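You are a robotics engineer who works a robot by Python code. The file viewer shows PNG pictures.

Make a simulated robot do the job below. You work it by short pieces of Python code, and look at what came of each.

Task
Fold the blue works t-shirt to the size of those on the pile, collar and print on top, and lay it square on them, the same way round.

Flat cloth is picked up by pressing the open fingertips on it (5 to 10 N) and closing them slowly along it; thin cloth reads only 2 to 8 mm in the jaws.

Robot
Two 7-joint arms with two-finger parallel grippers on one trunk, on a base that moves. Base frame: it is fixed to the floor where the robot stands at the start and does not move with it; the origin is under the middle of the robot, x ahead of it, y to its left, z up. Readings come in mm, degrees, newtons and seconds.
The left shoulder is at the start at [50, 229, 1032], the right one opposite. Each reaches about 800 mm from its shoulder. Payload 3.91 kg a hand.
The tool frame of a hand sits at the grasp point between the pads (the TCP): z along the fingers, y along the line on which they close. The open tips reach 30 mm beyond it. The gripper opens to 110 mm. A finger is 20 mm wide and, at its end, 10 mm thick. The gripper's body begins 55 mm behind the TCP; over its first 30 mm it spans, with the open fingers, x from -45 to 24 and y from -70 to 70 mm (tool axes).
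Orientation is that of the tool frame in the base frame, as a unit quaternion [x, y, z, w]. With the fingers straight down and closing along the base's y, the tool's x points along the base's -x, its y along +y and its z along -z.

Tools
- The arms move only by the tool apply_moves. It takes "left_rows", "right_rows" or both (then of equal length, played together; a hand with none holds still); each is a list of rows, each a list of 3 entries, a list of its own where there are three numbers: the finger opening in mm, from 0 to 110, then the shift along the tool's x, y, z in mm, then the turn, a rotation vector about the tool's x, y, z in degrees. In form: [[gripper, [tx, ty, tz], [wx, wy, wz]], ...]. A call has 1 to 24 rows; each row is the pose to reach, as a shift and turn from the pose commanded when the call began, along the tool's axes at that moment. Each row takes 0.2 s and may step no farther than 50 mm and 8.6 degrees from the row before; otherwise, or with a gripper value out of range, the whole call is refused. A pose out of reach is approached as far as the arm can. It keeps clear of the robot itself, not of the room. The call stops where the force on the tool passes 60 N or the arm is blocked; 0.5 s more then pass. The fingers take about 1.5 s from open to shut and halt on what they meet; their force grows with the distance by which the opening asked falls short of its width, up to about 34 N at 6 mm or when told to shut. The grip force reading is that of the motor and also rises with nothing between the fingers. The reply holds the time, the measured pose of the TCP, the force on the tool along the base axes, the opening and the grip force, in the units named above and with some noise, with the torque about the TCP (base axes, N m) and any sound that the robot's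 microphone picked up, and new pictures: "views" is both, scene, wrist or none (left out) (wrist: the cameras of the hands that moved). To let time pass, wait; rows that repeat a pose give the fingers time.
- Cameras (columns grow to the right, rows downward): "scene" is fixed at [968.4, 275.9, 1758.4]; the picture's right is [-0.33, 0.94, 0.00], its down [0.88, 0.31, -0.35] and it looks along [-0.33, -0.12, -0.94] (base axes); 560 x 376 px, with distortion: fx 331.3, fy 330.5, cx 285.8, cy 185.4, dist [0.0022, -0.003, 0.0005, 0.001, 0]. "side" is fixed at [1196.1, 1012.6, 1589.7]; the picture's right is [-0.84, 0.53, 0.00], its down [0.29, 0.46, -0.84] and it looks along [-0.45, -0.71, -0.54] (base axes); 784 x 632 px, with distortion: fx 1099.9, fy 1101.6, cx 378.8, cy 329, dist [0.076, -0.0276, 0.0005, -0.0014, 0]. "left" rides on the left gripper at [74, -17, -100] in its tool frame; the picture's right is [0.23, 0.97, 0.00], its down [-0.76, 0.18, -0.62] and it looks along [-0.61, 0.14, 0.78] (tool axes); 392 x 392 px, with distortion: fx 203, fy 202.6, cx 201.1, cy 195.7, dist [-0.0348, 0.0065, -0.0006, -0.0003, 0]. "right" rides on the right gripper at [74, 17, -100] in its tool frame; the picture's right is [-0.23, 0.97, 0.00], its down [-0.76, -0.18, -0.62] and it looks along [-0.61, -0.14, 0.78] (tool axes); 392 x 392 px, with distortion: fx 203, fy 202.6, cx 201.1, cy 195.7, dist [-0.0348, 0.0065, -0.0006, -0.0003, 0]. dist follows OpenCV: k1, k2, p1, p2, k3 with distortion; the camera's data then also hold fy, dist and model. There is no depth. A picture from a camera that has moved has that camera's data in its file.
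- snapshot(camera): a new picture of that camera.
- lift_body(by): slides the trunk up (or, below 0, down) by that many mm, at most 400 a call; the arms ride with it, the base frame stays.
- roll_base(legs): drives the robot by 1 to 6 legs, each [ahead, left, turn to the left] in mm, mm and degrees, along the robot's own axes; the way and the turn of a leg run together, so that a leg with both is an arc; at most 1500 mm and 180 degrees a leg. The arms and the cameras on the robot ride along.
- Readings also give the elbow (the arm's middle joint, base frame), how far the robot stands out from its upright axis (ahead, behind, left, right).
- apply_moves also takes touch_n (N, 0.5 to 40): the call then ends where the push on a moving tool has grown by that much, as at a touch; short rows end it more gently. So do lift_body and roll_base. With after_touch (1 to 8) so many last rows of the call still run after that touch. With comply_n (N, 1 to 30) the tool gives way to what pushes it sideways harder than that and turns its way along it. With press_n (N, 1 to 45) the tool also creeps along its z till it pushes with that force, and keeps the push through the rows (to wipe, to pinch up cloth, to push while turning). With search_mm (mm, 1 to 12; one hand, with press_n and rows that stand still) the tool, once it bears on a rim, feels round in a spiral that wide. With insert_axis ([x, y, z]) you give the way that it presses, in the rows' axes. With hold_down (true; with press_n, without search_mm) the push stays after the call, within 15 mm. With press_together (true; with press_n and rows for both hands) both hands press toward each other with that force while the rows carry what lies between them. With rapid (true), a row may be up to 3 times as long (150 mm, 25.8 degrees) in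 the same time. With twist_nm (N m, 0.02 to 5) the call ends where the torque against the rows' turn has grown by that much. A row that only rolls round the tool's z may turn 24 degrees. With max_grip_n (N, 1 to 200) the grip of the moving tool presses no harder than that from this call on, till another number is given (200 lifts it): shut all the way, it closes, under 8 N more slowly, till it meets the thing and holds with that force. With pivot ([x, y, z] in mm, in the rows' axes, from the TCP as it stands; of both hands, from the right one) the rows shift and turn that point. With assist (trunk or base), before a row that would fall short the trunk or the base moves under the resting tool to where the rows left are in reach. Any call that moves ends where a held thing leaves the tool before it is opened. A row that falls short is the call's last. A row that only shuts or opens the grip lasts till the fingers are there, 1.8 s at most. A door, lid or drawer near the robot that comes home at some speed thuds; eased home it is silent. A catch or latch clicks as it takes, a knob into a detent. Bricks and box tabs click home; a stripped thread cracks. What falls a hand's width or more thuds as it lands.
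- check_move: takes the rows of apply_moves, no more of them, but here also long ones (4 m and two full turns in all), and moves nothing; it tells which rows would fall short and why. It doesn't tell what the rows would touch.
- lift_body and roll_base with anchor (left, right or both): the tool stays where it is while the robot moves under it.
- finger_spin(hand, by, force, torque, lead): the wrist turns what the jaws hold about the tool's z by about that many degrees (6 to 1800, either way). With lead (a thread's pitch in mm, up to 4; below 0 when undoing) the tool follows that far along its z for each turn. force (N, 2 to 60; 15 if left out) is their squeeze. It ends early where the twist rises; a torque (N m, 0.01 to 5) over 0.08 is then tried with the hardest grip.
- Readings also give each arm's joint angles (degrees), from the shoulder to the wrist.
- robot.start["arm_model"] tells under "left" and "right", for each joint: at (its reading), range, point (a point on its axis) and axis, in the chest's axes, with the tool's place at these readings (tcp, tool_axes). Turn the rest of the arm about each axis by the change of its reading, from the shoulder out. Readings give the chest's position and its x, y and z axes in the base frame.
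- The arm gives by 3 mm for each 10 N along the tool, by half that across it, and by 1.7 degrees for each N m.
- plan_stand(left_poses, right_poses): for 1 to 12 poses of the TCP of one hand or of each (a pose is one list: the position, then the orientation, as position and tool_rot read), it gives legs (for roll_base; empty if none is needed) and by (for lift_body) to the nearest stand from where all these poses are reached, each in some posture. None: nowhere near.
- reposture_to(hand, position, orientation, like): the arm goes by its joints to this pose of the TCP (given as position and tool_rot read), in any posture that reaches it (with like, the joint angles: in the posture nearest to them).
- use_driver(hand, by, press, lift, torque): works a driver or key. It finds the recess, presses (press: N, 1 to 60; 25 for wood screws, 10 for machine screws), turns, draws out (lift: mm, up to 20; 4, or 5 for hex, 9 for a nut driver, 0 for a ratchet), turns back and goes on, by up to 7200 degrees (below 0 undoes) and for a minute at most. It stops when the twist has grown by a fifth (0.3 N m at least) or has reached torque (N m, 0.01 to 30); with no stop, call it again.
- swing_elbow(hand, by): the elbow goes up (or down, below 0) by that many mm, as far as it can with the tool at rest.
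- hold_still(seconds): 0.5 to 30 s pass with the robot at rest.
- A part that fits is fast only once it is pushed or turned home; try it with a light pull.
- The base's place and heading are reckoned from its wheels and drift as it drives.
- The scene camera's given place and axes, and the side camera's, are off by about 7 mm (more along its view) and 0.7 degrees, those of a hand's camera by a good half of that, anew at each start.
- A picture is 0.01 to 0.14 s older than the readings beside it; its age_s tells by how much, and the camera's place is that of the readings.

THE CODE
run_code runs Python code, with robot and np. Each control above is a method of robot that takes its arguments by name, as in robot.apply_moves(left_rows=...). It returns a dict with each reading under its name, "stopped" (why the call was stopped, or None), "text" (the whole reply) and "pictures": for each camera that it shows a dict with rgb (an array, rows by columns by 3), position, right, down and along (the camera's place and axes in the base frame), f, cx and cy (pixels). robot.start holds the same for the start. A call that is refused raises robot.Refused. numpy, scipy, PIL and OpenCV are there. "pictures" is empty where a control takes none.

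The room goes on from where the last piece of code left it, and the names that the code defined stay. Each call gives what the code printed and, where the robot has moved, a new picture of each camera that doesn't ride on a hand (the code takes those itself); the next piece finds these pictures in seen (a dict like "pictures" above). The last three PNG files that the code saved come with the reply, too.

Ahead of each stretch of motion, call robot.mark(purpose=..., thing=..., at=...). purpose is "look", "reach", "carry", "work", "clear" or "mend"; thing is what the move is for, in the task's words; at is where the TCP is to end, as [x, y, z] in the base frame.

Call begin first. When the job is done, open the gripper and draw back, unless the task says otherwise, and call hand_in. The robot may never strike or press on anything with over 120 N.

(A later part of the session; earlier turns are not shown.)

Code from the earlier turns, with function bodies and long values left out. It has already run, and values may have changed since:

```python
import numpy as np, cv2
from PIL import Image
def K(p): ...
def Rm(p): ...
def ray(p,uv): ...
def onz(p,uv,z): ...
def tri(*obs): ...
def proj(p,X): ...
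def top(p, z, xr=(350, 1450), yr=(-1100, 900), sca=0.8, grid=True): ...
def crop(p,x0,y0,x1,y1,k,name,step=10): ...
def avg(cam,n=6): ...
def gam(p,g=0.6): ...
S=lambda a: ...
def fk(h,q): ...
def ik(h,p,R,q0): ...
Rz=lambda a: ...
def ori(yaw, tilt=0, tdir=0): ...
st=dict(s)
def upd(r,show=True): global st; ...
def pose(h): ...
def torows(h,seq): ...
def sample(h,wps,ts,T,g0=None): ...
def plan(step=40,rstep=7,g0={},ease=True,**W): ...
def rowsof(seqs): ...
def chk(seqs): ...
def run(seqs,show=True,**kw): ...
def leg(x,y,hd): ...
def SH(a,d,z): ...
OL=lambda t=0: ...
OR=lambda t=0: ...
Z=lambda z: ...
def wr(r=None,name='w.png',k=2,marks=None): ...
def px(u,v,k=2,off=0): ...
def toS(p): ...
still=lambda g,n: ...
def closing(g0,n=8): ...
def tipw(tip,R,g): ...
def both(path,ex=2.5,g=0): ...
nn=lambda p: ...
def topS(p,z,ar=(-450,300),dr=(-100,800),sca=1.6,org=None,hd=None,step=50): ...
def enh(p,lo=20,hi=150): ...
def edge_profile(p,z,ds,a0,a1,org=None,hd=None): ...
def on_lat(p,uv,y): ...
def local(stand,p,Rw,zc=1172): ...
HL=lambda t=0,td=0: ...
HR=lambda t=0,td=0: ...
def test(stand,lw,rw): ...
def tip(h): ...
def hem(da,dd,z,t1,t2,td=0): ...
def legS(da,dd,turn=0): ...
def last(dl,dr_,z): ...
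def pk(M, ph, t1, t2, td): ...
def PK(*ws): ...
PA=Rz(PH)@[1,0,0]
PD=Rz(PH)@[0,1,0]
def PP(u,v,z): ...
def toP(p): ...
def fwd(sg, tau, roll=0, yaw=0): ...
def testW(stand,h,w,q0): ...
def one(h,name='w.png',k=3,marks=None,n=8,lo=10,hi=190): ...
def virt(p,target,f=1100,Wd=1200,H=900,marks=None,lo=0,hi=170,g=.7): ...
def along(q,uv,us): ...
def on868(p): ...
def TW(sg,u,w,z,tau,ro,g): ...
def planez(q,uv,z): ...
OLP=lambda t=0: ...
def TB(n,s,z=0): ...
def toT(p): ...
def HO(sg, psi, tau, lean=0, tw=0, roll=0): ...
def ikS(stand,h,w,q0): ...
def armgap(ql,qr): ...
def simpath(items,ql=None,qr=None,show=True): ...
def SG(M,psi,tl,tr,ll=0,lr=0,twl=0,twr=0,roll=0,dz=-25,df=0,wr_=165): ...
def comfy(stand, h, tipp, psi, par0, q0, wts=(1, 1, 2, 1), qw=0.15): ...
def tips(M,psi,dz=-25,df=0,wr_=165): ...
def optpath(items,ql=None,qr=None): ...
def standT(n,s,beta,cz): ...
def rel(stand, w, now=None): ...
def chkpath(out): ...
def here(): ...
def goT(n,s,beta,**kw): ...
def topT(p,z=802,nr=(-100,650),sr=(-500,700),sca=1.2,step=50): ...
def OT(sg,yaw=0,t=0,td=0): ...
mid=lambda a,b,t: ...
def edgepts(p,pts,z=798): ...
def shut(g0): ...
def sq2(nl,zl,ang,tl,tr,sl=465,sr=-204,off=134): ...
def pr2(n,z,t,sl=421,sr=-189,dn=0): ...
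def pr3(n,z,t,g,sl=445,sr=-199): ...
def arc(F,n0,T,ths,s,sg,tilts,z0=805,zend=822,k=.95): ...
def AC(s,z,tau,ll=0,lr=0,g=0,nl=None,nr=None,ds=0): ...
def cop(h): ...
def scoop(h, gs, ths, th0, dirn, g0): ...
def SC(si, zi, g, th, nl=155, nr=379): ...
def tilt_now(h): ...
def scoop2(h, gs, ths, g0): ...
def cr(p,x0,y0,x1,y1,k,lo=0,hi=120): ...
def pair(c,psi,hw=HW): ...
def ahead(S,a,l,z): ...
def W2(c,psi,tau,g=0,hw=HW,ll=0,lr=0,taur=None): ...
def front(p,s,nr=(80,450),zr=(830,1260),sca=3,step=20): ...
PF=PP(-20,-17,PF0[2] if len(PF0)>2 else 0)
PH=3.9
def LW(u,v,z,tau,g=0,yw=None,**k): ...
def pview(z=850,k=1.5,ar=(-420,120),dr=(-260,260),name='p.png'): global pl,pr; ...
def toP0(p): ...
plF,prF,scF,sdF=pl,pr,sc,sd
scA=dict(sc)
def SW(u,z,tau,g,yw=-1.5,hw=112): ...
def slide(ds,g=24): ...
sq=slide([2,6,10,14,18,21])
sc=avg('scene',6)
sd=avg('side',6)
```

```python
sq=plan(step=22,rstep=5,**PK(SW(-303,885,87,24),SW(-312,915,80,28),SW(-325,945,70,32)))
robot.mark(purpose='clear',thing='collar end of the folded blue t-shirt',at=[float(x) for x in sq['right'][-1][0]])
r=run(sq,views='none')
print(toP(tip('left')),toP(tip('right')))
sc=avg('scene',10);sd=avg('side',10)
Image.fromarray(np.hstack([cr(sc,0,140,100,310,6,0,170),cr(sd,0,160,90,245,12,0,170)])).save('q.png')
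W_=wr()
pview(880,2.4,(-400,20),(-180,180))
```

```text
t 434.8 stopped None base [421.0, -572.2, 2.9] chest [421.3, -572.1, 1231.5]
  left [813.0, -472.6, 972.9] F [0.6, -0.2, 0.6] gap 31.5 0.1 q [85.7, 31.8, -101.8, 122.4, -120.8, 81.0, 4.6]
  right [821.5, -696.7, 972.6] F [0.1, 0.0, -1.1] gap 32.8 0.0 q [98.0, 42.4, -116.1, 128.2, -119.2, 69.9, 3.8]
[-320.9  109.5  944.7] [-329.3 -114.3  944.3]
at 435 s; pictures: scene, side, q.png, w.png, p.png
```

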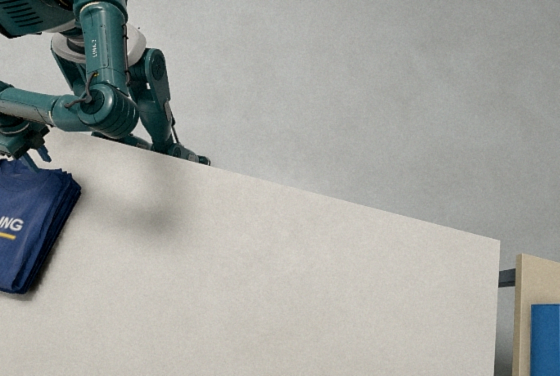

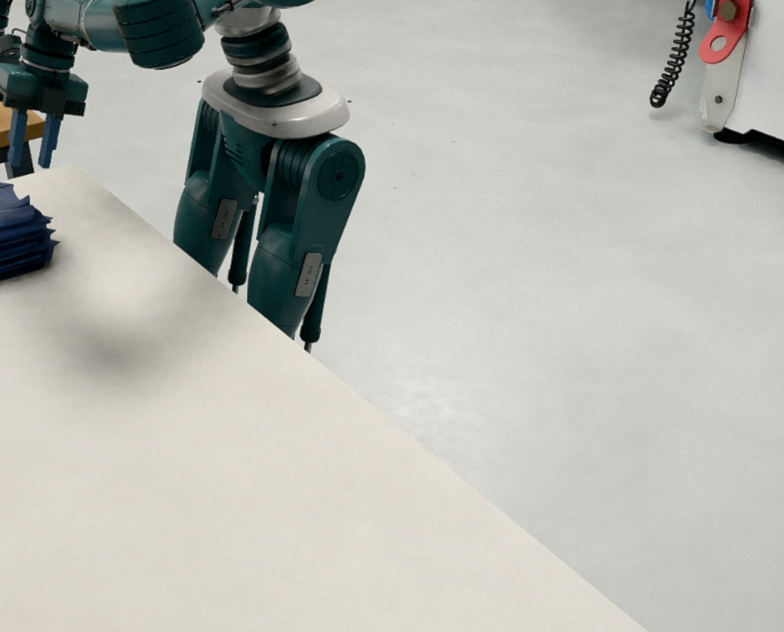

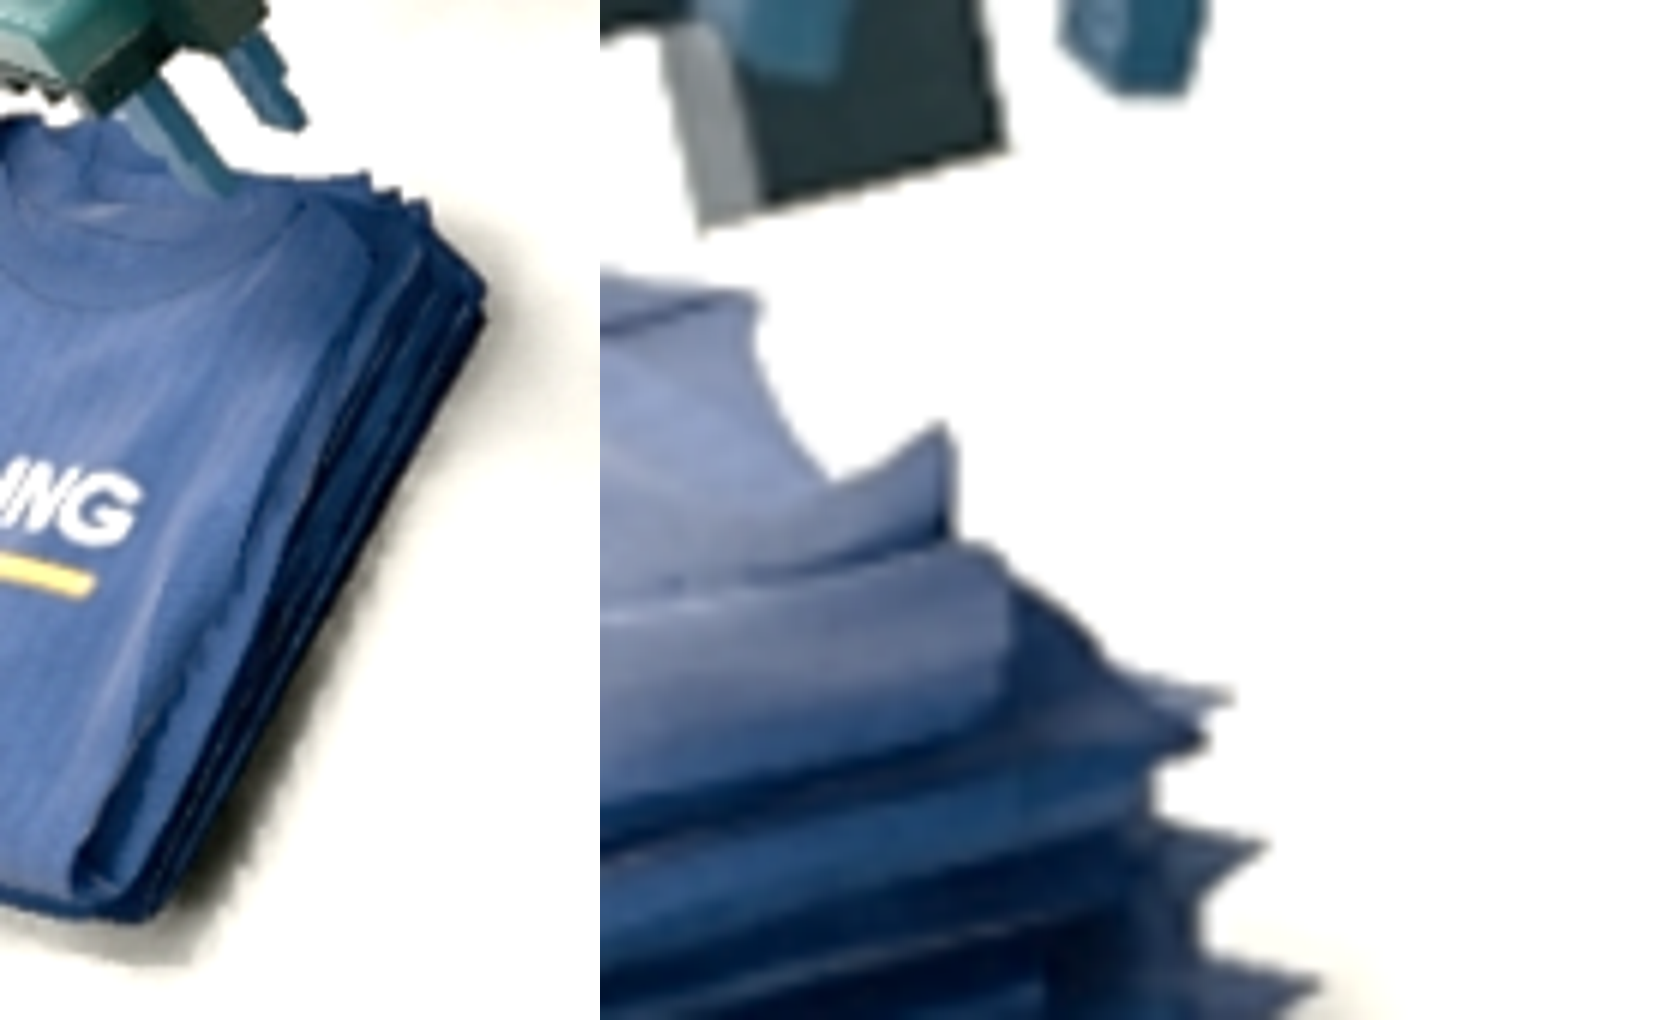

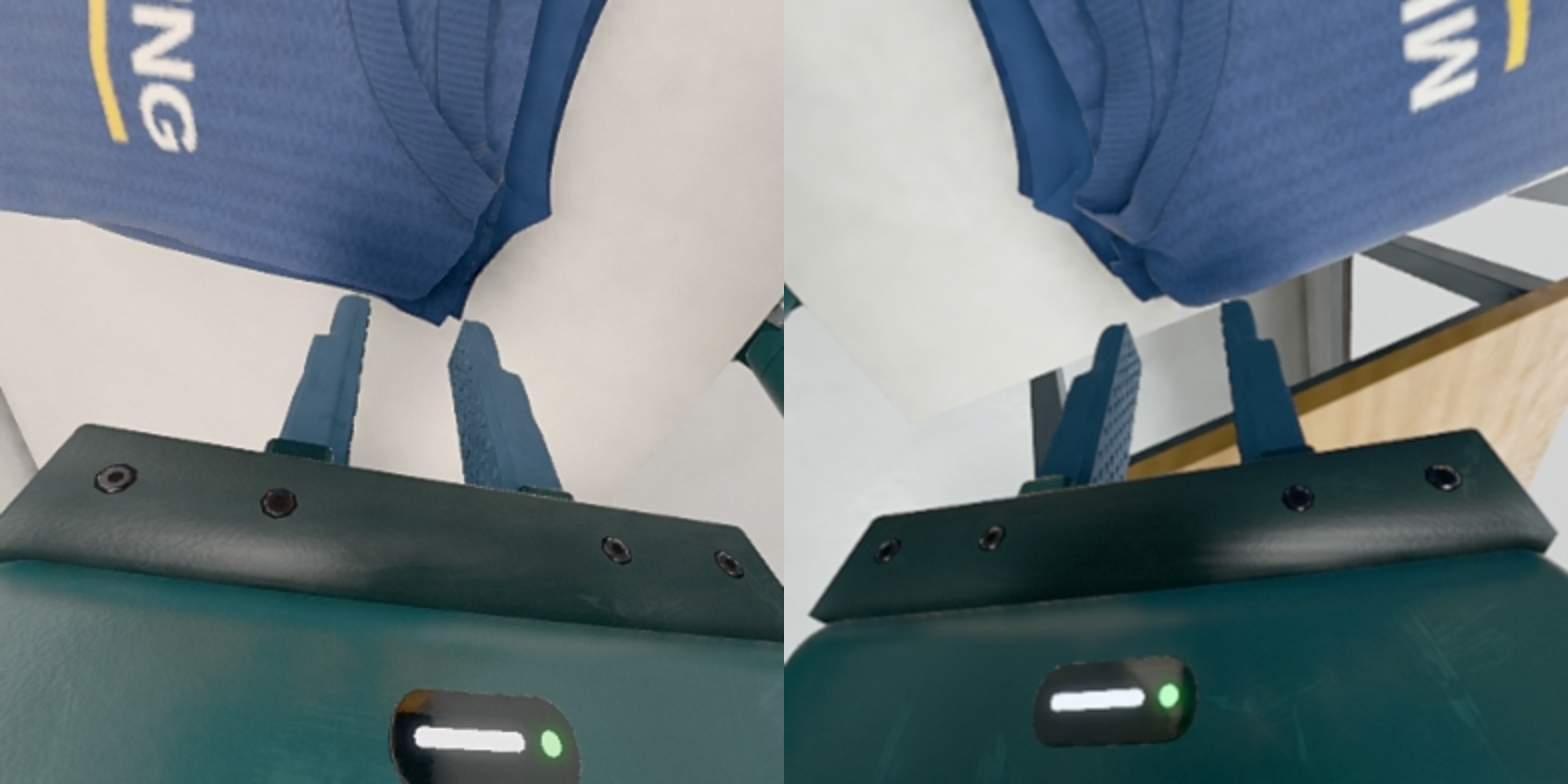

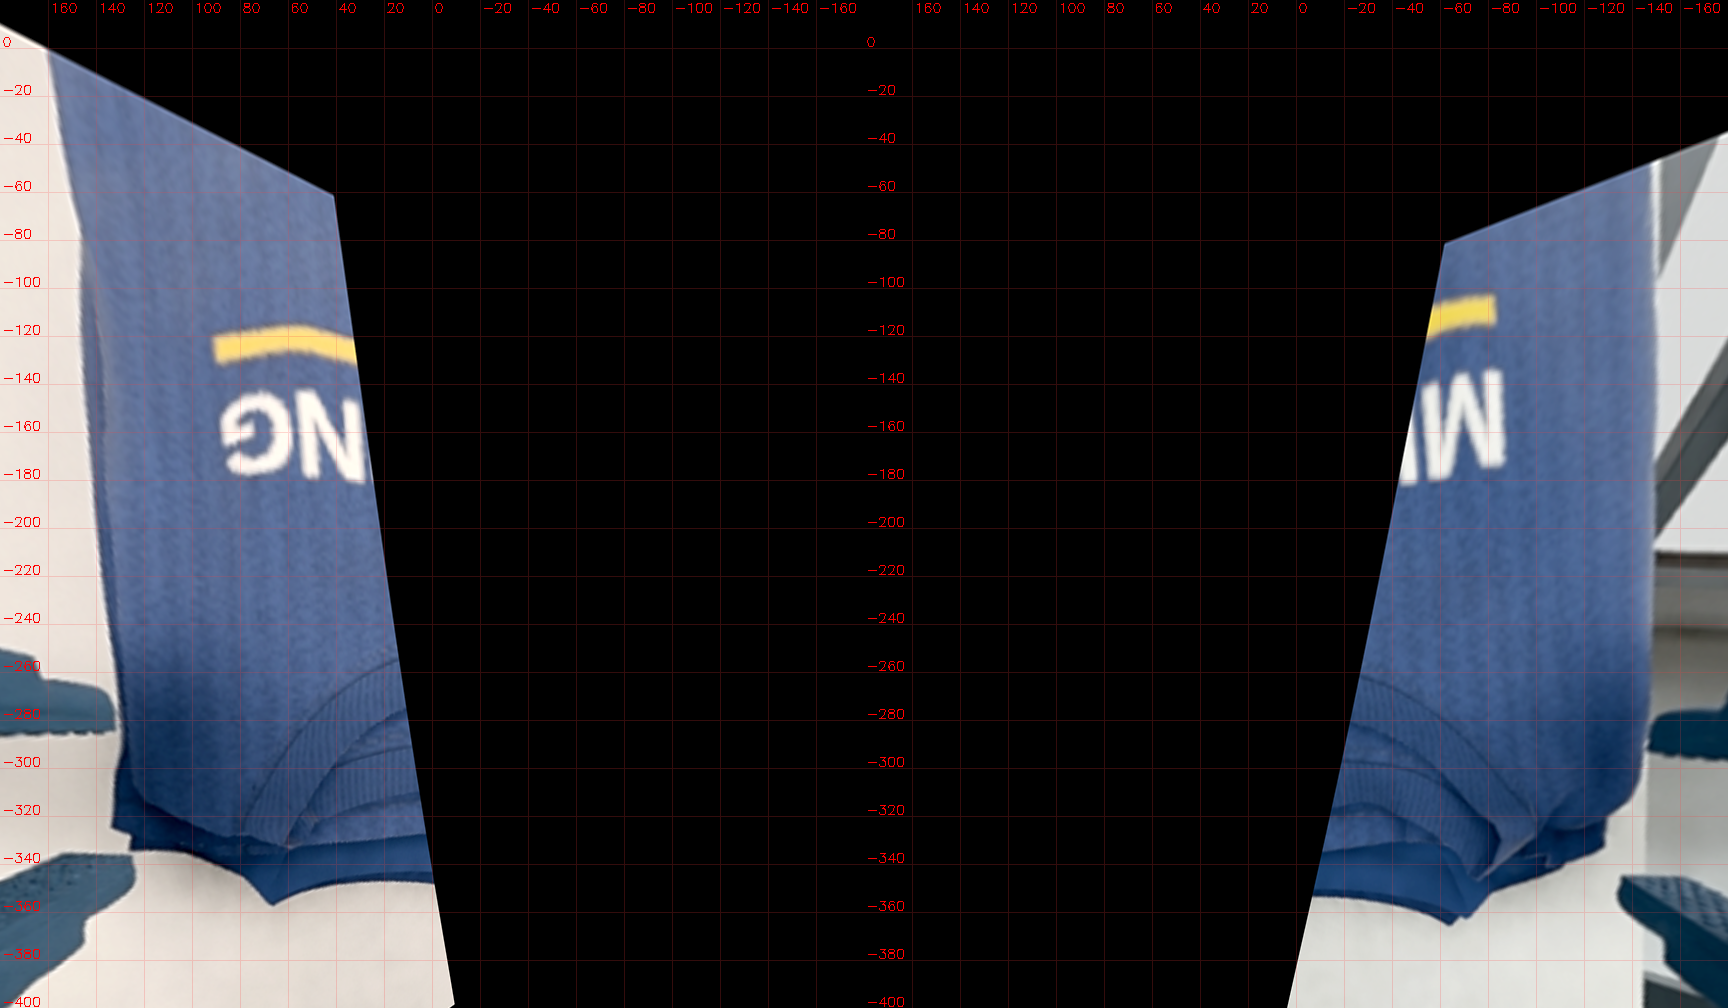

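```python
pl=avg('left',12);pr=avg('right',12);plG,prG,scG,sdG=pl,pr,sc,sd
a=crop(enh(pl,30,170),180,30,300,170,8,'a.png',10);crop(enh(pr,30,170),100,30,230,170,8,'b.png',10)
crop(enh(sc,10,150),0,150,80,205,14,'c.png',5)
```

```text
at 435 s; pictures: a.png, b.png, c.png
```

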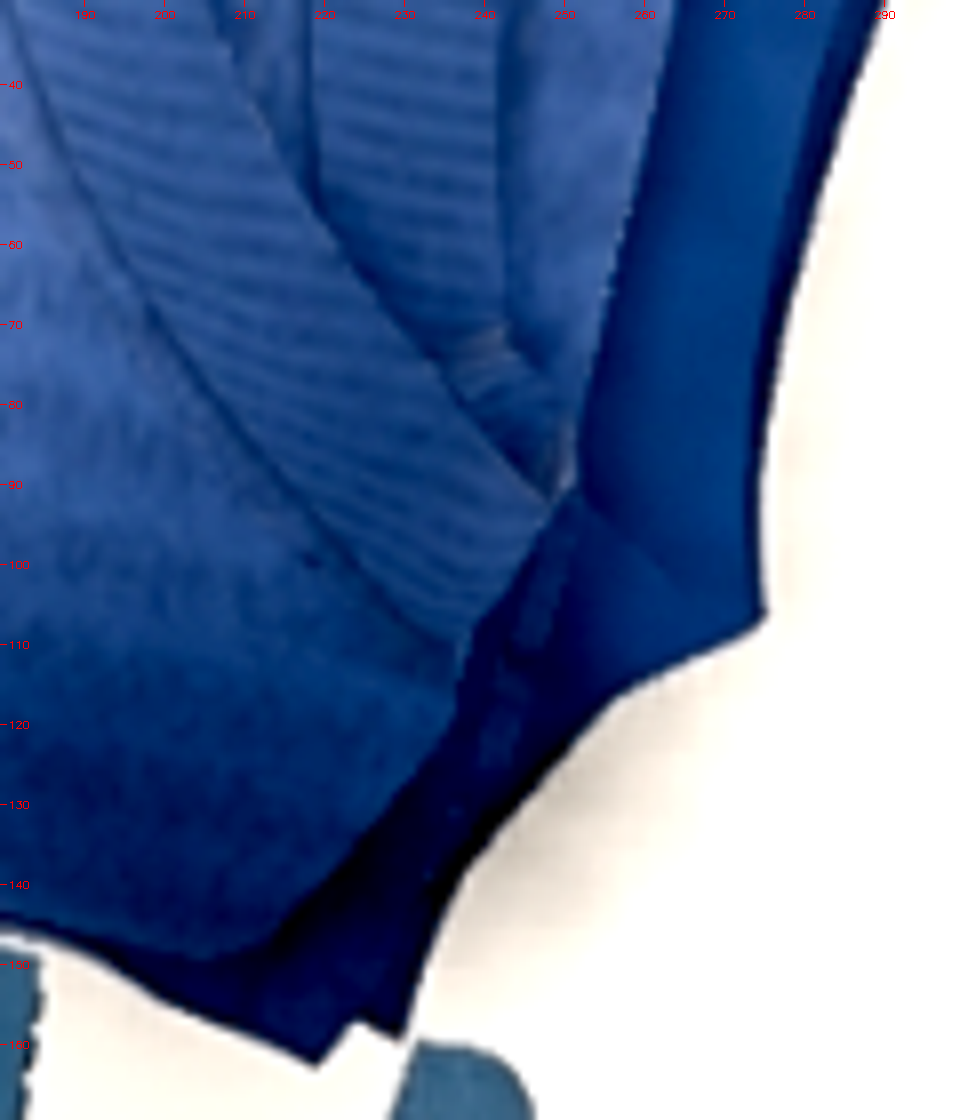

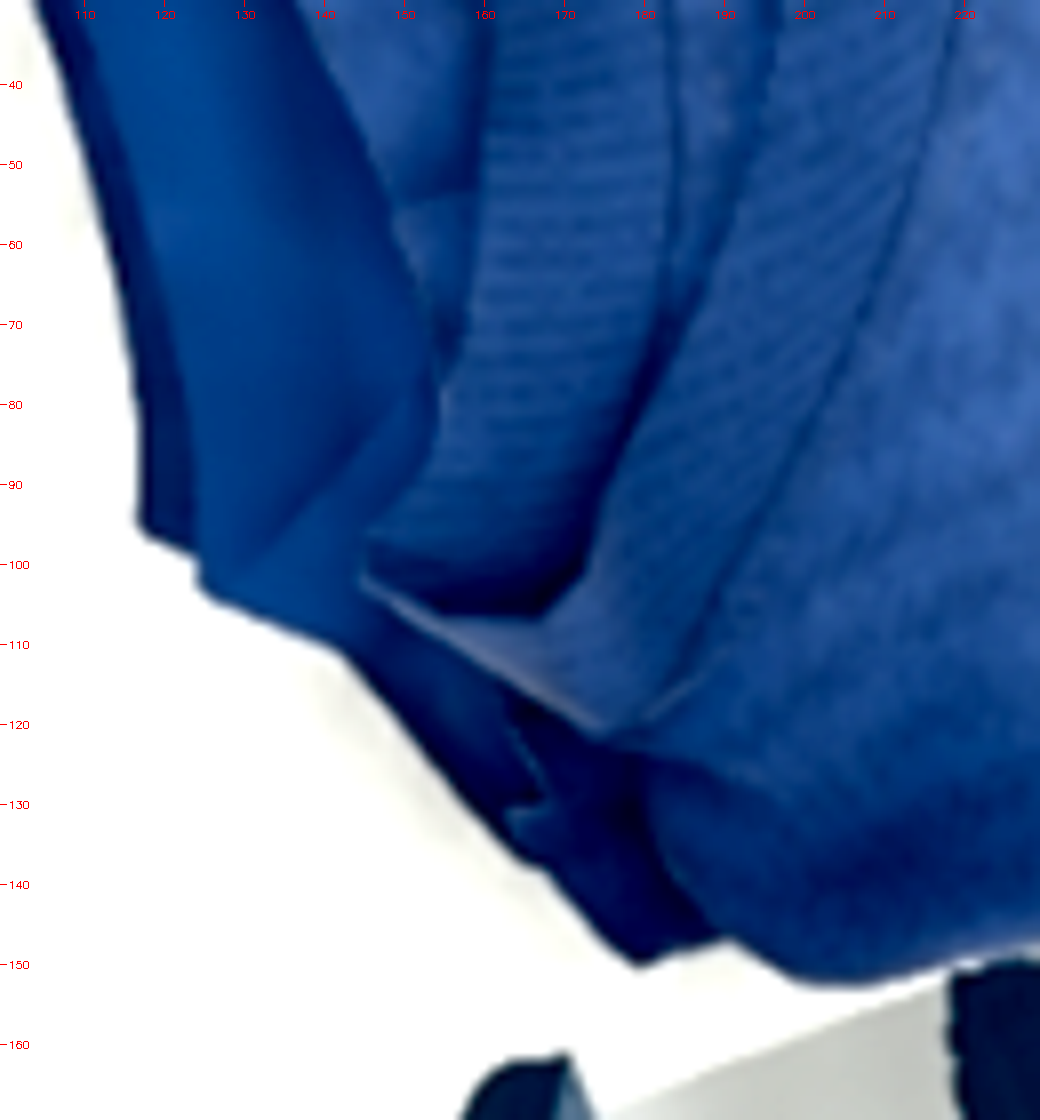

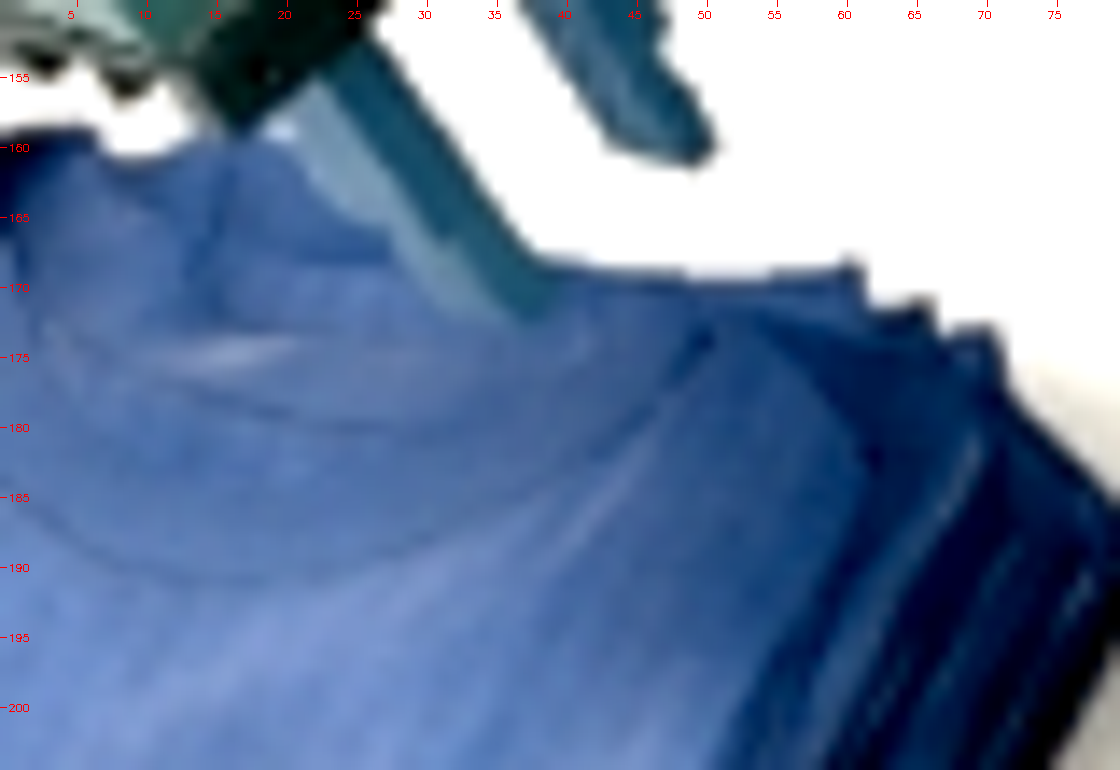

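```python
x,e=tri((plG,(275,106)),(plF,(273,81)),(scA,(60.5,168.5)));print('pile neck',toP(x).round(1),np.round(e,1))
o,d=ray(sdG,(52.6,218));M_=np.eye(3)-np.outer(d,d);offS=M_@(x-o);print(offS)
sdB=dict(sdG);sdB['position']=np.array(sdG['position'])+offS
for nm,a,b in(('neck G',(250,90),(28.3,195.4)),('seam G',(238,109),(29.5,205)),('shoulder G',(210,149),(33.8,217)),('hem corner',(219,162.5),(46,224)),('hem corner2',(230,159),(50.5,221.5))):
    x,e=tri((plG,a),(sdB,b));print(nm,toP(x).round(1),np.round(e,1))
x,e=tri((prG,(124.5,103)),(scA,(19,157)));print('pile neck R?',toP(x).round(1),np.round(e,1))
for nm,uv in(('pile neck R',(124.5,103)),('neck M',(144.5,101)),('seam M',(176,121)),('hem M',(179.5,150)),('hem M2',(163,131)),('hem mid',(149,55)),('shoulder M',(200,152))):
    print(nm,[toP(onz(prG,uv,z)).round() for z in(855,870,880,890)])
print('scene neck M',[toP(onz(scA,(6,159),z)).round() for z in(870,880,890)])
print('hem L',[toP(onz(plG,uv,870)).round() for uv in((264,30),(252,85),(240,125))])
print('far',[toP(onz(dict(scG,position=scA['position']),uv,875)).round() for uv in((0,287.5),(12,289.5))])
```

```text
pile neck [-358.9   76.2  848.5] [3.2 2.9 1.2]
[-26.2  -3.3  19.7]
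neck G [-333.7   61.3  887.1] [0.7 0.7]
seam G [-327.5   79.2  880.4] [0.4 0.4]
shoulder G [-314.   123.6  882.9] [2.6 2.6]
hem corner [-325.   138.8  874.6] [2.1 2.1]
hem corner2 [-334.7  131.5  872.6] [1.7 1.7]
pile neck R? [-364.6  -74.4  838.8] [0.5 0.5]
pile neck R [array([-364.,  -72.,  855.]), array([-364.,  -70.,  870.]), array([-363.,  -69.,  880.]), array([-363.,  -67.,  890.])]
neck M [array([-346.,  -76.,  855.]), array([-347.,  -74.,  870.]), array([-347.,  -72.,  880.]), array([-347.,  -71.,  890.])]
seam M [array([-323., -105.,  855.]), array([-326., -101.,  870.]), array([-327.,  -98.,  880.]), array([-328.,  -95.,  890.])]
hem M [array([-331., -137.,  855.]), array([-332., -130.,  870.]), array([-333., -126.,  880.]), array([-334., -121.,  890.])]
hem M2 [array([-340., -110.,  855.]), array([-341., -105.,  870.]), array([-342., -102.,  880.]), array([-342.,  -99.,  890.])]
hem mid [array([-327.,  -43.,  855.]), array([-329.,  -43.,  870.]), array([-330.,  -43.,  880.]), array([-332.,  -43.,  890.])]
shoulder M [array([-308., -149.,  855.]), array([-311., -141.,  870.]), array([-314., -137.,  880.]), array([-316., -132.,  890.])]
scene neck M [array([-341.,  -78.,  870.]), array([-339.,  -67.,  880.]), array([-337.,  -57.,  890.])]
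hem L [array([-328.,   21.,  870.]), array([-332.,   59.,  870.]), array([-332.,   95.,  870.])]
far [array([-14., 110., 875.]), array([-18., 142., 875.])]
at 435 s; pictures: none, as the robot has not moved
```

```python
def NW(L,R,tau,g,lean=17,tw=0):
    # L,R: (u,v,z) of the tips' middle
    return (tipw(PP(*L),HO(1,PH,tau,lean,-tw),g),tipw(PP(*R),HO(-1,PH,tau,-lean,tw),g))
def cams(w):
    a=w[0][0]+w[0][1]@np.array([74,-17,-100]);b=w[1][0]+w[1][1]@np.array([74,17,-100]);return toP(a).round(),toP(b).round(),round(np.linalg.norm(a-b))
print(cams(SW(-268,877,87,24)))
S2=here()
for lean,tw in((17,0),(12,10),(6,22)):
    ws=[NW((-345,68,888),(-355,-74,885),60,30,lean,tw),NW((-309,68,882),(-323,-74,879),60,30,lean,tw),NW((-345,68,890),(-355,-74,890),66,0,lean,tw),NW((-380,68,885),(-385,-74,885),70,0,lean,tw),NW((-405,68,895),(-410,-74,895),78,30,lean,tw)]
    print(lean,tw,[cams(w) for w in ws[:2]],toP(ws[0][0][1][:,2]*100+PF).round())
    simpath([(S2,)+w for w in ws]);print(robot.check_move(**rowsof(PK(*ws)))['text'])
```

```text
(array([-257.,   36., 1008.]), array([-259.,  -40., 1008.]), 76)
17 0 [(array([-403.,   36., 1023.]), array([-413.,  -41., 1020.]), 77), (array([-367.,   36., 1017.]), array([-381.,  -41., 1014.]), 78)] [ 48. -30. -83.]
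[ 421 -572    3 1232] L [  72   35 -108  127 -154   67   15] 0.0 R [  70   51 -108  132 -155   59    5] 0.0 gap 160
[ 421 -572    3 1232] L [  74   34 -107  121 -150   62   11] 0.0 R [  67   50 -102  126 -151   56   -1] 0.0 gap 160
[ 421 -572    3 1232] L [  74   35 -106  125 -143   64   11] 0.0 R [  67   52  -99  131 -143   60   -3] 0.0 gap 160
[ 421 -572    3 1232] L [  73   35 -106  129 -142   67   13] 0.0 R [  65   52  -99  134 -141   62   -3] 0.0 gap 160
[ 421 -572    3 1232] L [  74   36 -104  130 -130   67   11] 0.0 R [  67   53  -97  135 -129   64   -5] 0.0 gap 160
every row is in reach
12 10 [(array([-409.,   34., 1020.]), array([-418.,  -39., 1017.]), 73), (array([-373.,   34., 1014.]), array([-386.,  -39., 1011.]), 74)] [ 44. -29. -85.]
[ 421 -572    3 1232] L [  74   35 -108  126 -150   66    6] 0.0 R [  74   50 -111  132 -151   57   -3] 0.0 gap 160
[ 421 -572    3 1232] L [  75   34 -107  120 -146   61    1] 0.0 R [  71   49 -105  125 -147   55  -10] 0.0 gap 160
[ 421 -572    3 1232] L [  76   34 -106  124 -139   64    1] 0.0 R [  72   50 -103  130 -139   60  -12] 0.0 gap 159
[ 421 -572    3 1232] L [  74   34 -106  127 -137   67    3] 0.0 R [  70   50 -102  133 -137   63  -11] 0.0 gap 158
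[ 421 -572    3 1232] L [  75   33 -104  128 -125   69    1] 0.0 R [  72   50 -100  134 -125   67  -13] 0.0 gap 156
every row is in reach
6 22 [(array([-418.,   33., 1015.]), array([-427.,  -38., 1012.]), 72), (array([-382.,   33., 1009.]), array([-395.,  -38., 1006.]), 72)] [ 42. -29. -86.]
[ 421 -572    3 1232] L [  76   34 -110  126 -146   65   -5] 0.0 R [  77   49 -113  131 -148   56  -13] 0.0 gap 159
[ 421 -572    3 1232] L [  76   34 -108  119 -143   60  -10] 0.0 R [  74   48 -107  125 -144   54  -20] 0.0 gap 160
[ 421 -572    3 1232] L [  77   33 -107  123 -136   65  -10] 0.0 R [  75   48 -105  129 -136   61  -21] 0.0 gap 157
[ 421 -572    3 1232] L [  76   32 -107  126 -134   69   -8] 0.0 R [  73   48 -105  132 -134   65  -20] 0.0 gap 156
[ 421 -572    3 1232] L [  77   30 -104  126 -122   72   -9] 0.0 R [  75   46 -102  133 -123   70  -22] 0.0 gap 153
every row is in reach
at 435 s; pictures: scene, side
```

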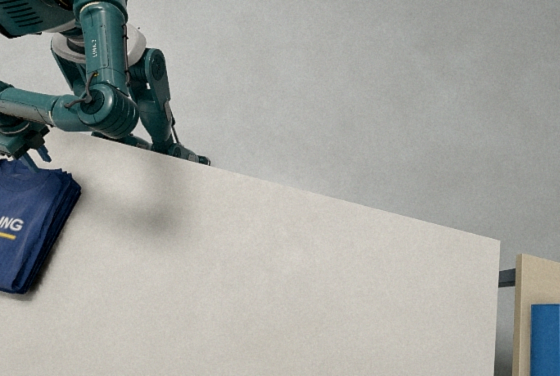

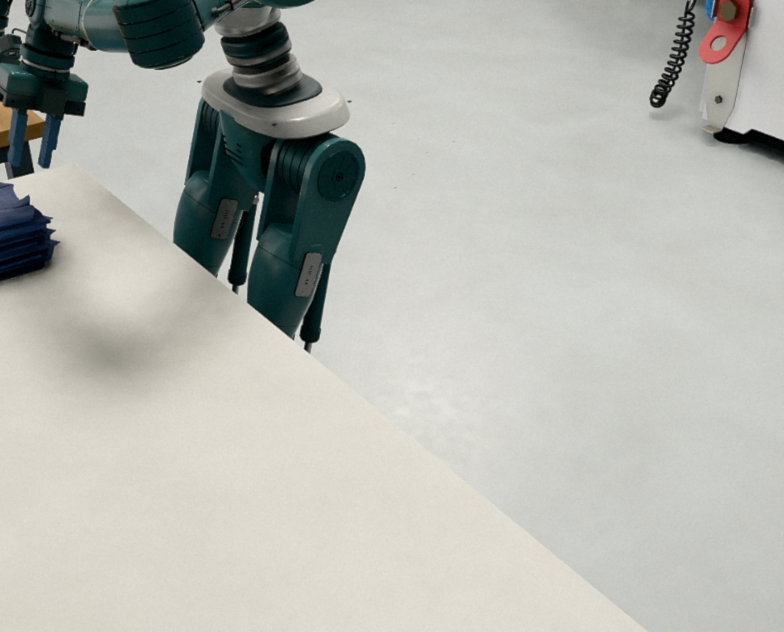

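```python
def NP(L,R,tau,g,lean=7,tw=20):
    # L,R: (u,v,z) of the lower finger's pad edge
    out=[]
    for sg,P_ in((1,L),(-1,R)):
        R_=HO(sg,PH,tau,sg*lean,-sg*tw);y=R_[:,1]*np.sign(R_[:,1]@PA)
        out.append(tipw(PP(*P_)+y*g/2,R_,g))
    return tuple(out)
def lowedge(h):
    p,R_=pose(h);y=R_[:,1]*np.sign(R_[:,1]@PA);return toP(tip(h)-y*st[h+'_finger_gap']/2)
w1=NP((-356,84,905),(-366,-88,903),61,30,lean=5,tw=16);w2=NP((-346,76,877),(-358,-81,873),58,30)
print(cams(w1),cams(w2))
sq=plan(step=20,rstep=5,g0={'left':32,'right':32},**PK(w1,w2))
print([cams((a,b))[2] for a,b in zip(sq['left'],sq['right'])])
robot.mark(purpose='reach',thing='collar of the folded blue t-shirt',at=[float(x) for x in sq['right'][-1][0]])
r=run(sq,views='none')
print(lowedge('left'),lowedge('right'))
def close_up():
    global pl,pr,sd,sc
    pl=avg('left',8);pr=avg('right',8);sd=avg('side',8);sc=avg('scene',8)
    Image.fromarray(np.hstack([cr(pl,130,50,310,230,5,20,190),cr(pr,90,50,270,230,5,20,190)])).save('w.png')
    Image.fromarray(np.hstack([cr(sc,0,140,100,310,6,0,170),cr(sd,0,160,90,245,12,0,150)])).save('q.png')
close_up()
```

```text
(array([-410.,   35., 1039.]), array([-419.,  -38., 1037.]), 74) (array([-409.,   38., 1011.]), array([-421.,  -42., 1007.]), 81)
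[74, 71, 70, 71, 74, 79, 81]
t 436.8 stopped None base [421.0, -572.2, 2.9] chest [421.2, -572.1, 1232.4]
  left [797.9, -503.1, 910.0] F [0.2, -0.1, 0.6] gap 31.5 0.1 q [76.9, 34.1, -111.8, 124.8, -150.0, 62.8, -1.2]
  right [799.2, -670.2, 905.8] F [0.4, 0.4, -0.7] gap 29.7 0.1 q [85.0, 46.2, -123.3, 129.8, -153.2, 52.1, -3.5]
[-347.3   76.6  876.4] [-357.9  -81.9  872.6]
at 437 s; pictures: scene, side, w.png, q.png
```

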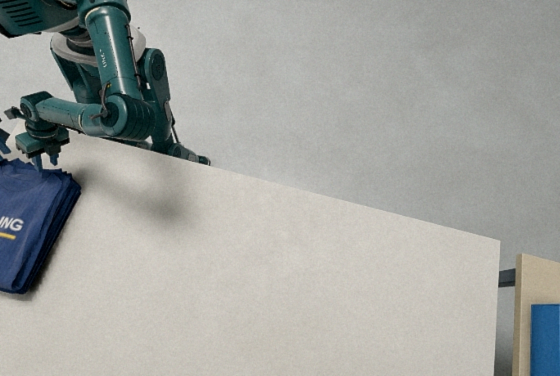

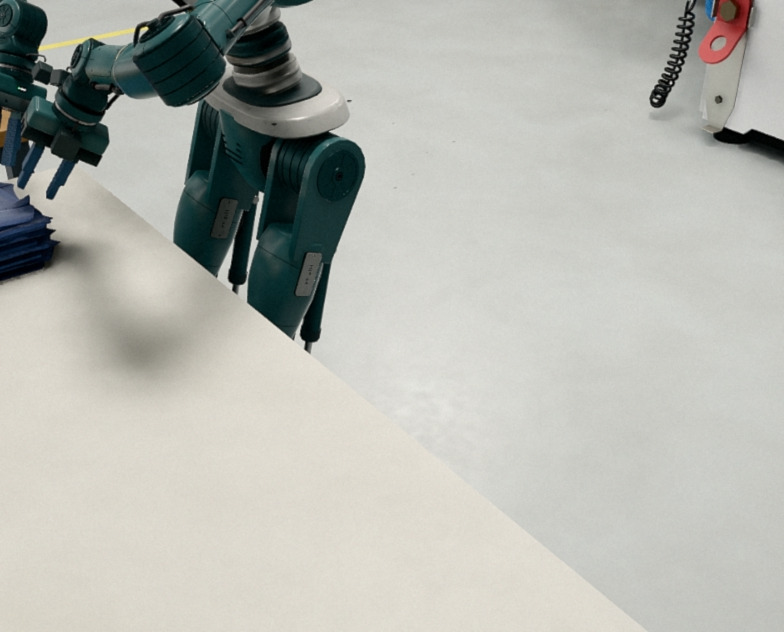

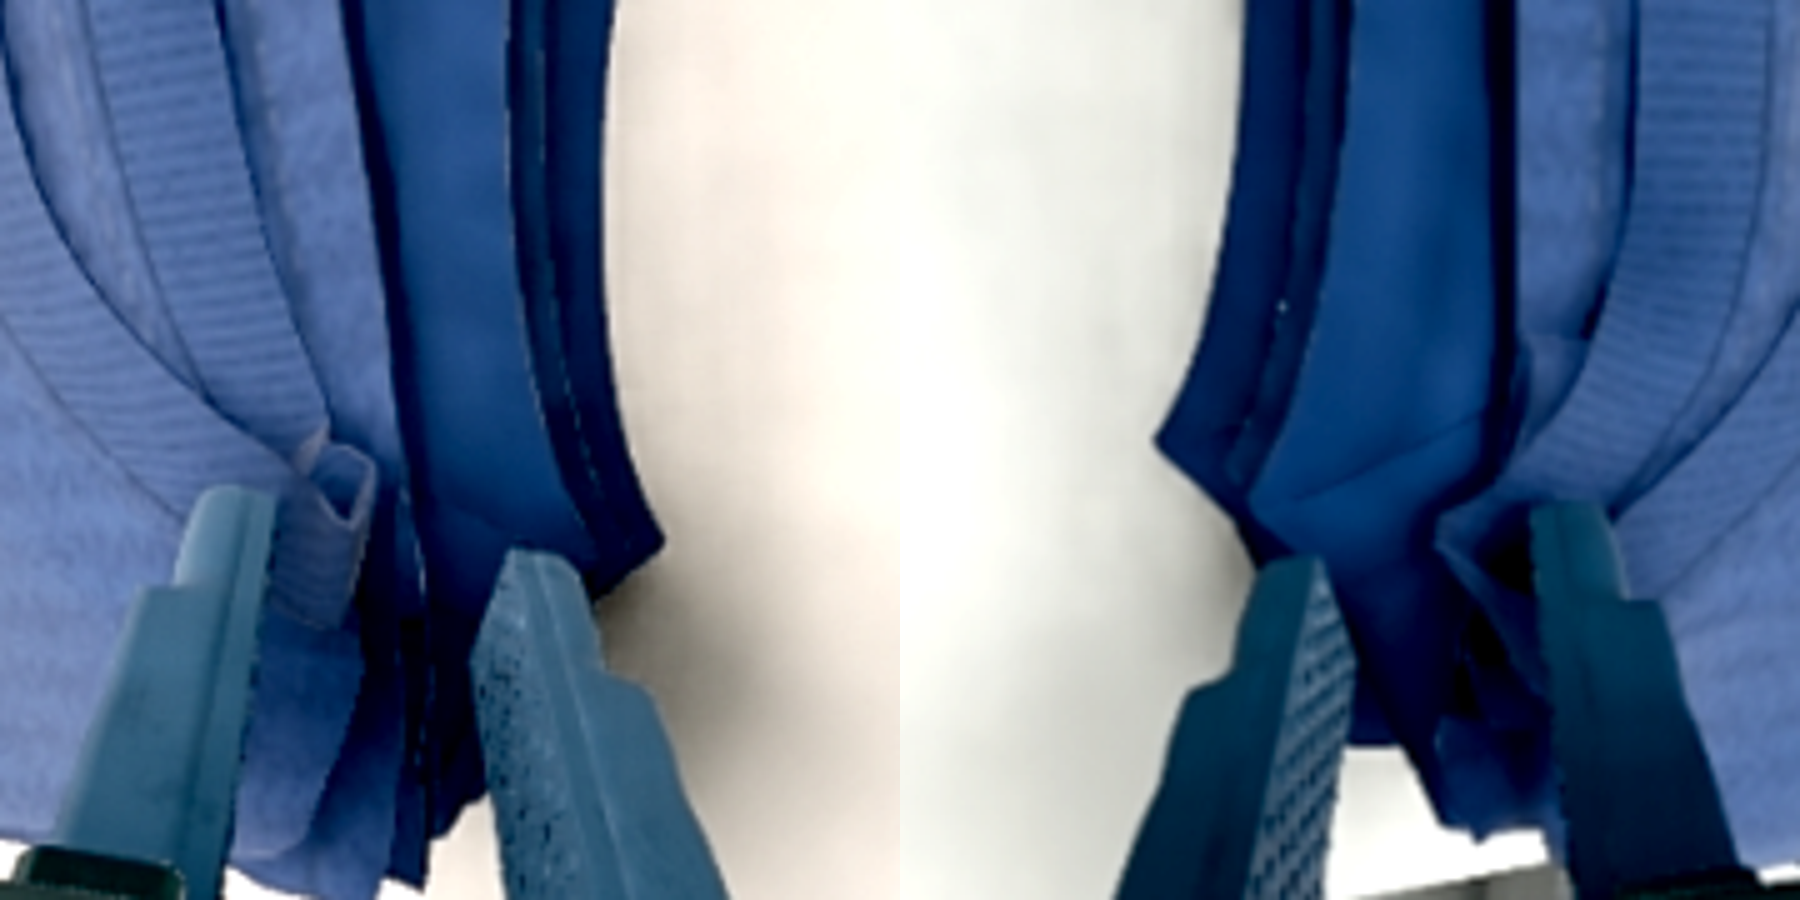

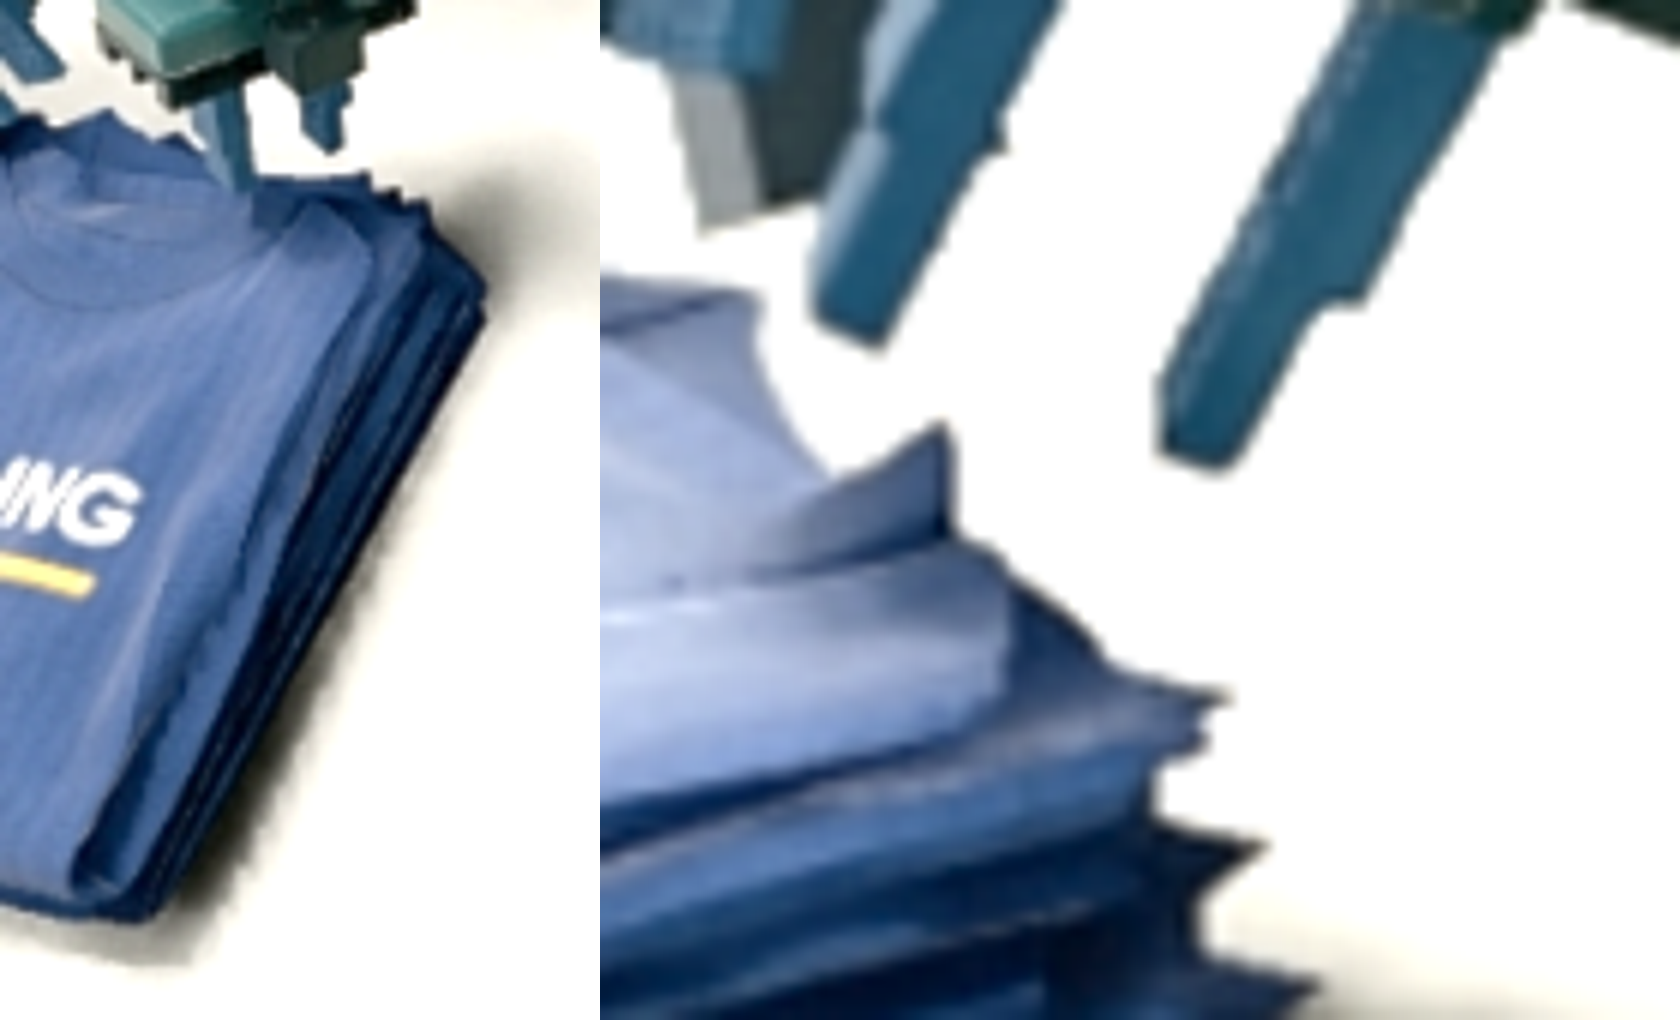

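```python
def corners(h):
    p,R_=pose(h);y=R_[:,1]*np.sign(R_[:,1]@PA);c=tip(h)-y*st[h+'_finger_gap']/2
    return np.array([c+10*R_[:,0],c-10*R_[:,0],c-10*R_[:,0]-10*y])
cl=corners('left');print([toP(c).round(1) for c in cl]);print('side',proj(sdB,cl).round(1),'seen (46.5,191.5),(46.8,197.5),(52,199)')
print('left',proj(pl,cl).round(1),'seen',(130+510/5,50+550/5),(130+472/5,50+660/5))
cr_=corners('right');print([toP(c).round(1) for c in cr_]);print('right',proj(pr,cr_).round(1),'seen',(90+(1322-900)/5,50+558/5),(90+(1358-900)/5,50+650/5))
for nm,obs in(('neck G',((pl,(204.5,143)),(plG,(251,88)))),('seam G',((pl,(198,175)),(plG,(238,109)))),('pile neck L',((pl,(249,163)),(plG,(275,106)))),('hem corner L',((pl,(215,228)),(plG,(230,159)))),
              ('neck M',((pr,(197.5,158)),(prG,(144.5,101)))),('seam M',((pr,(219,192)),(prG,(176,121)))),('pile neck R',((pr,(160,151)),(prG,(124.5,103)))),('hem flap M',((pr,(214,118)),(prG,(149,55)))),('hem M',((pr,(206,218)),(prG,(179.5,150))))):
    x,e=tri(*obs);print(nm,toP(x).round(1),np.round(e,1))
```

```text
[array([-351.3,   67.5,  877.4]), array([-343.2,   85.7,  875.4]), array([-351.2,   88.6,  870.1])]
side [[ 42.1 199.8]
 [ 42.  206.8]
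 [ 48.6 209.4]] seen (46.5,191.5),(46.8,197.5),(52,199)
left [[225.8 157.4]
 [218.  180. ]
 [230.3 182.4]] seen (232.0, 160.0) (224.4, 182.0)
[array([-361.9,  -72.8,  873.6]), array([-354. ,  -91.1,  871.7]), array([-362. ,  -94. ,  866.4])]
right [[177.8 156.3]
 [185.5 179. ]
 [173.1 181.4]] seen (174.4, 161.6) (181.6, 180.0)
neck G [-331.8   59.6  872.1] [1.6 1.6]
seam G [-327.1   80.8  878.2] [1.2 1.2]
pile neck L [-358.1   76.   845.8] [2.4 2.4]
hem corner L [-332.8  135.1  865.8] [0.9 0.9]
neck M [-347.   -73.5  875.9] [0.5 0.5]
seam M [-327.8  -99.2  881.7] [2.1 2.1]
pile neck R [-364.9  -74.1  843.6] [0.5 0.5]
hem flap M [-328.3  -44.3  864.3] [1.2 1.2]
hem M [-332.6 -128.8  873.3] [0.1 0.1]
at 437 s; pictures: none, as the robot has not moved
```

```python
def ucorners(h):
    p,R_=pose(h);y=R_[:,1]*np.sign(R_[:,1]@PA);c=tip(h)+y*st[h+'_finger_gap']/2
    return np.array([c+10*R_[:,0],c-10*R_[:,0]])
print('left upper',proj(pl,ucorners('left')).round(1),'seen',(130+275/5,50+492/5))
print('right upper',proj(pr,ucorners('right')).round(1),'seen',(90+(1530-900)/5,50+505/5))
print('side upper',proj(sdB,ucorners('left')).round(1),'seen',((882-600)/12,160+350/12))
cl=corners('left');o,d=ray(sd,(46.8,197.5));M_=np.eye(3)-np.outer(d,d);o2=M_@(cl[1]-o)
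sdC=dict(sd);sdC['position']=np.array(sd['position'])+o2;print(o2,proj(sdC,cl).round(1),proj(sdC,ucorners('left')).round(1))
for nm,uv,v in(('neck G',(28.3,195.4),60),('seam G',(29.5,205),80),('shoulder',(33.8,217),124),('hem corner2',(50.5,221.5),133),('hem edge',(38,211),100),('pile neck',(52.6,218),76)):
    o,d=ray(sdC,uv);t=(v-toP(o)[1])/(d@PD);print(nm,toP(o+t*d).round(1))
crop(enh(sd,0,150),0,170,70,240,14,'c.png',5)
```

```text
left upper [[182.3 148.1]
 [177.7 172.1]] seen (185.0, 148.4)
right upper [[218.8 147.6]
 [223.5 171.5]] seen (216.0, 151.0)
side upper [[ 21.2 191.6]
 [ 20.9 198.7]] seen (23.5, 189.16666666666666)
[-16.1  -0.    8.5] [[ 46.9 190.5]
 [ 46.8 197.5]
 [ 53.4 200.1]] [[ 26.  182.3]
 [ 25.8 189.3]]
neck G [-325.3   60.   873.8]
seam G [-318.    80.   868.3]
shoulder [-307.   124.   870.1]
hem corner2 [-326.5  133.   860.7]
hem edge [-322.2  100.   865.4]
pile neck [-349.4   76.   835.9]
at 437 s; pictures: c.png
```

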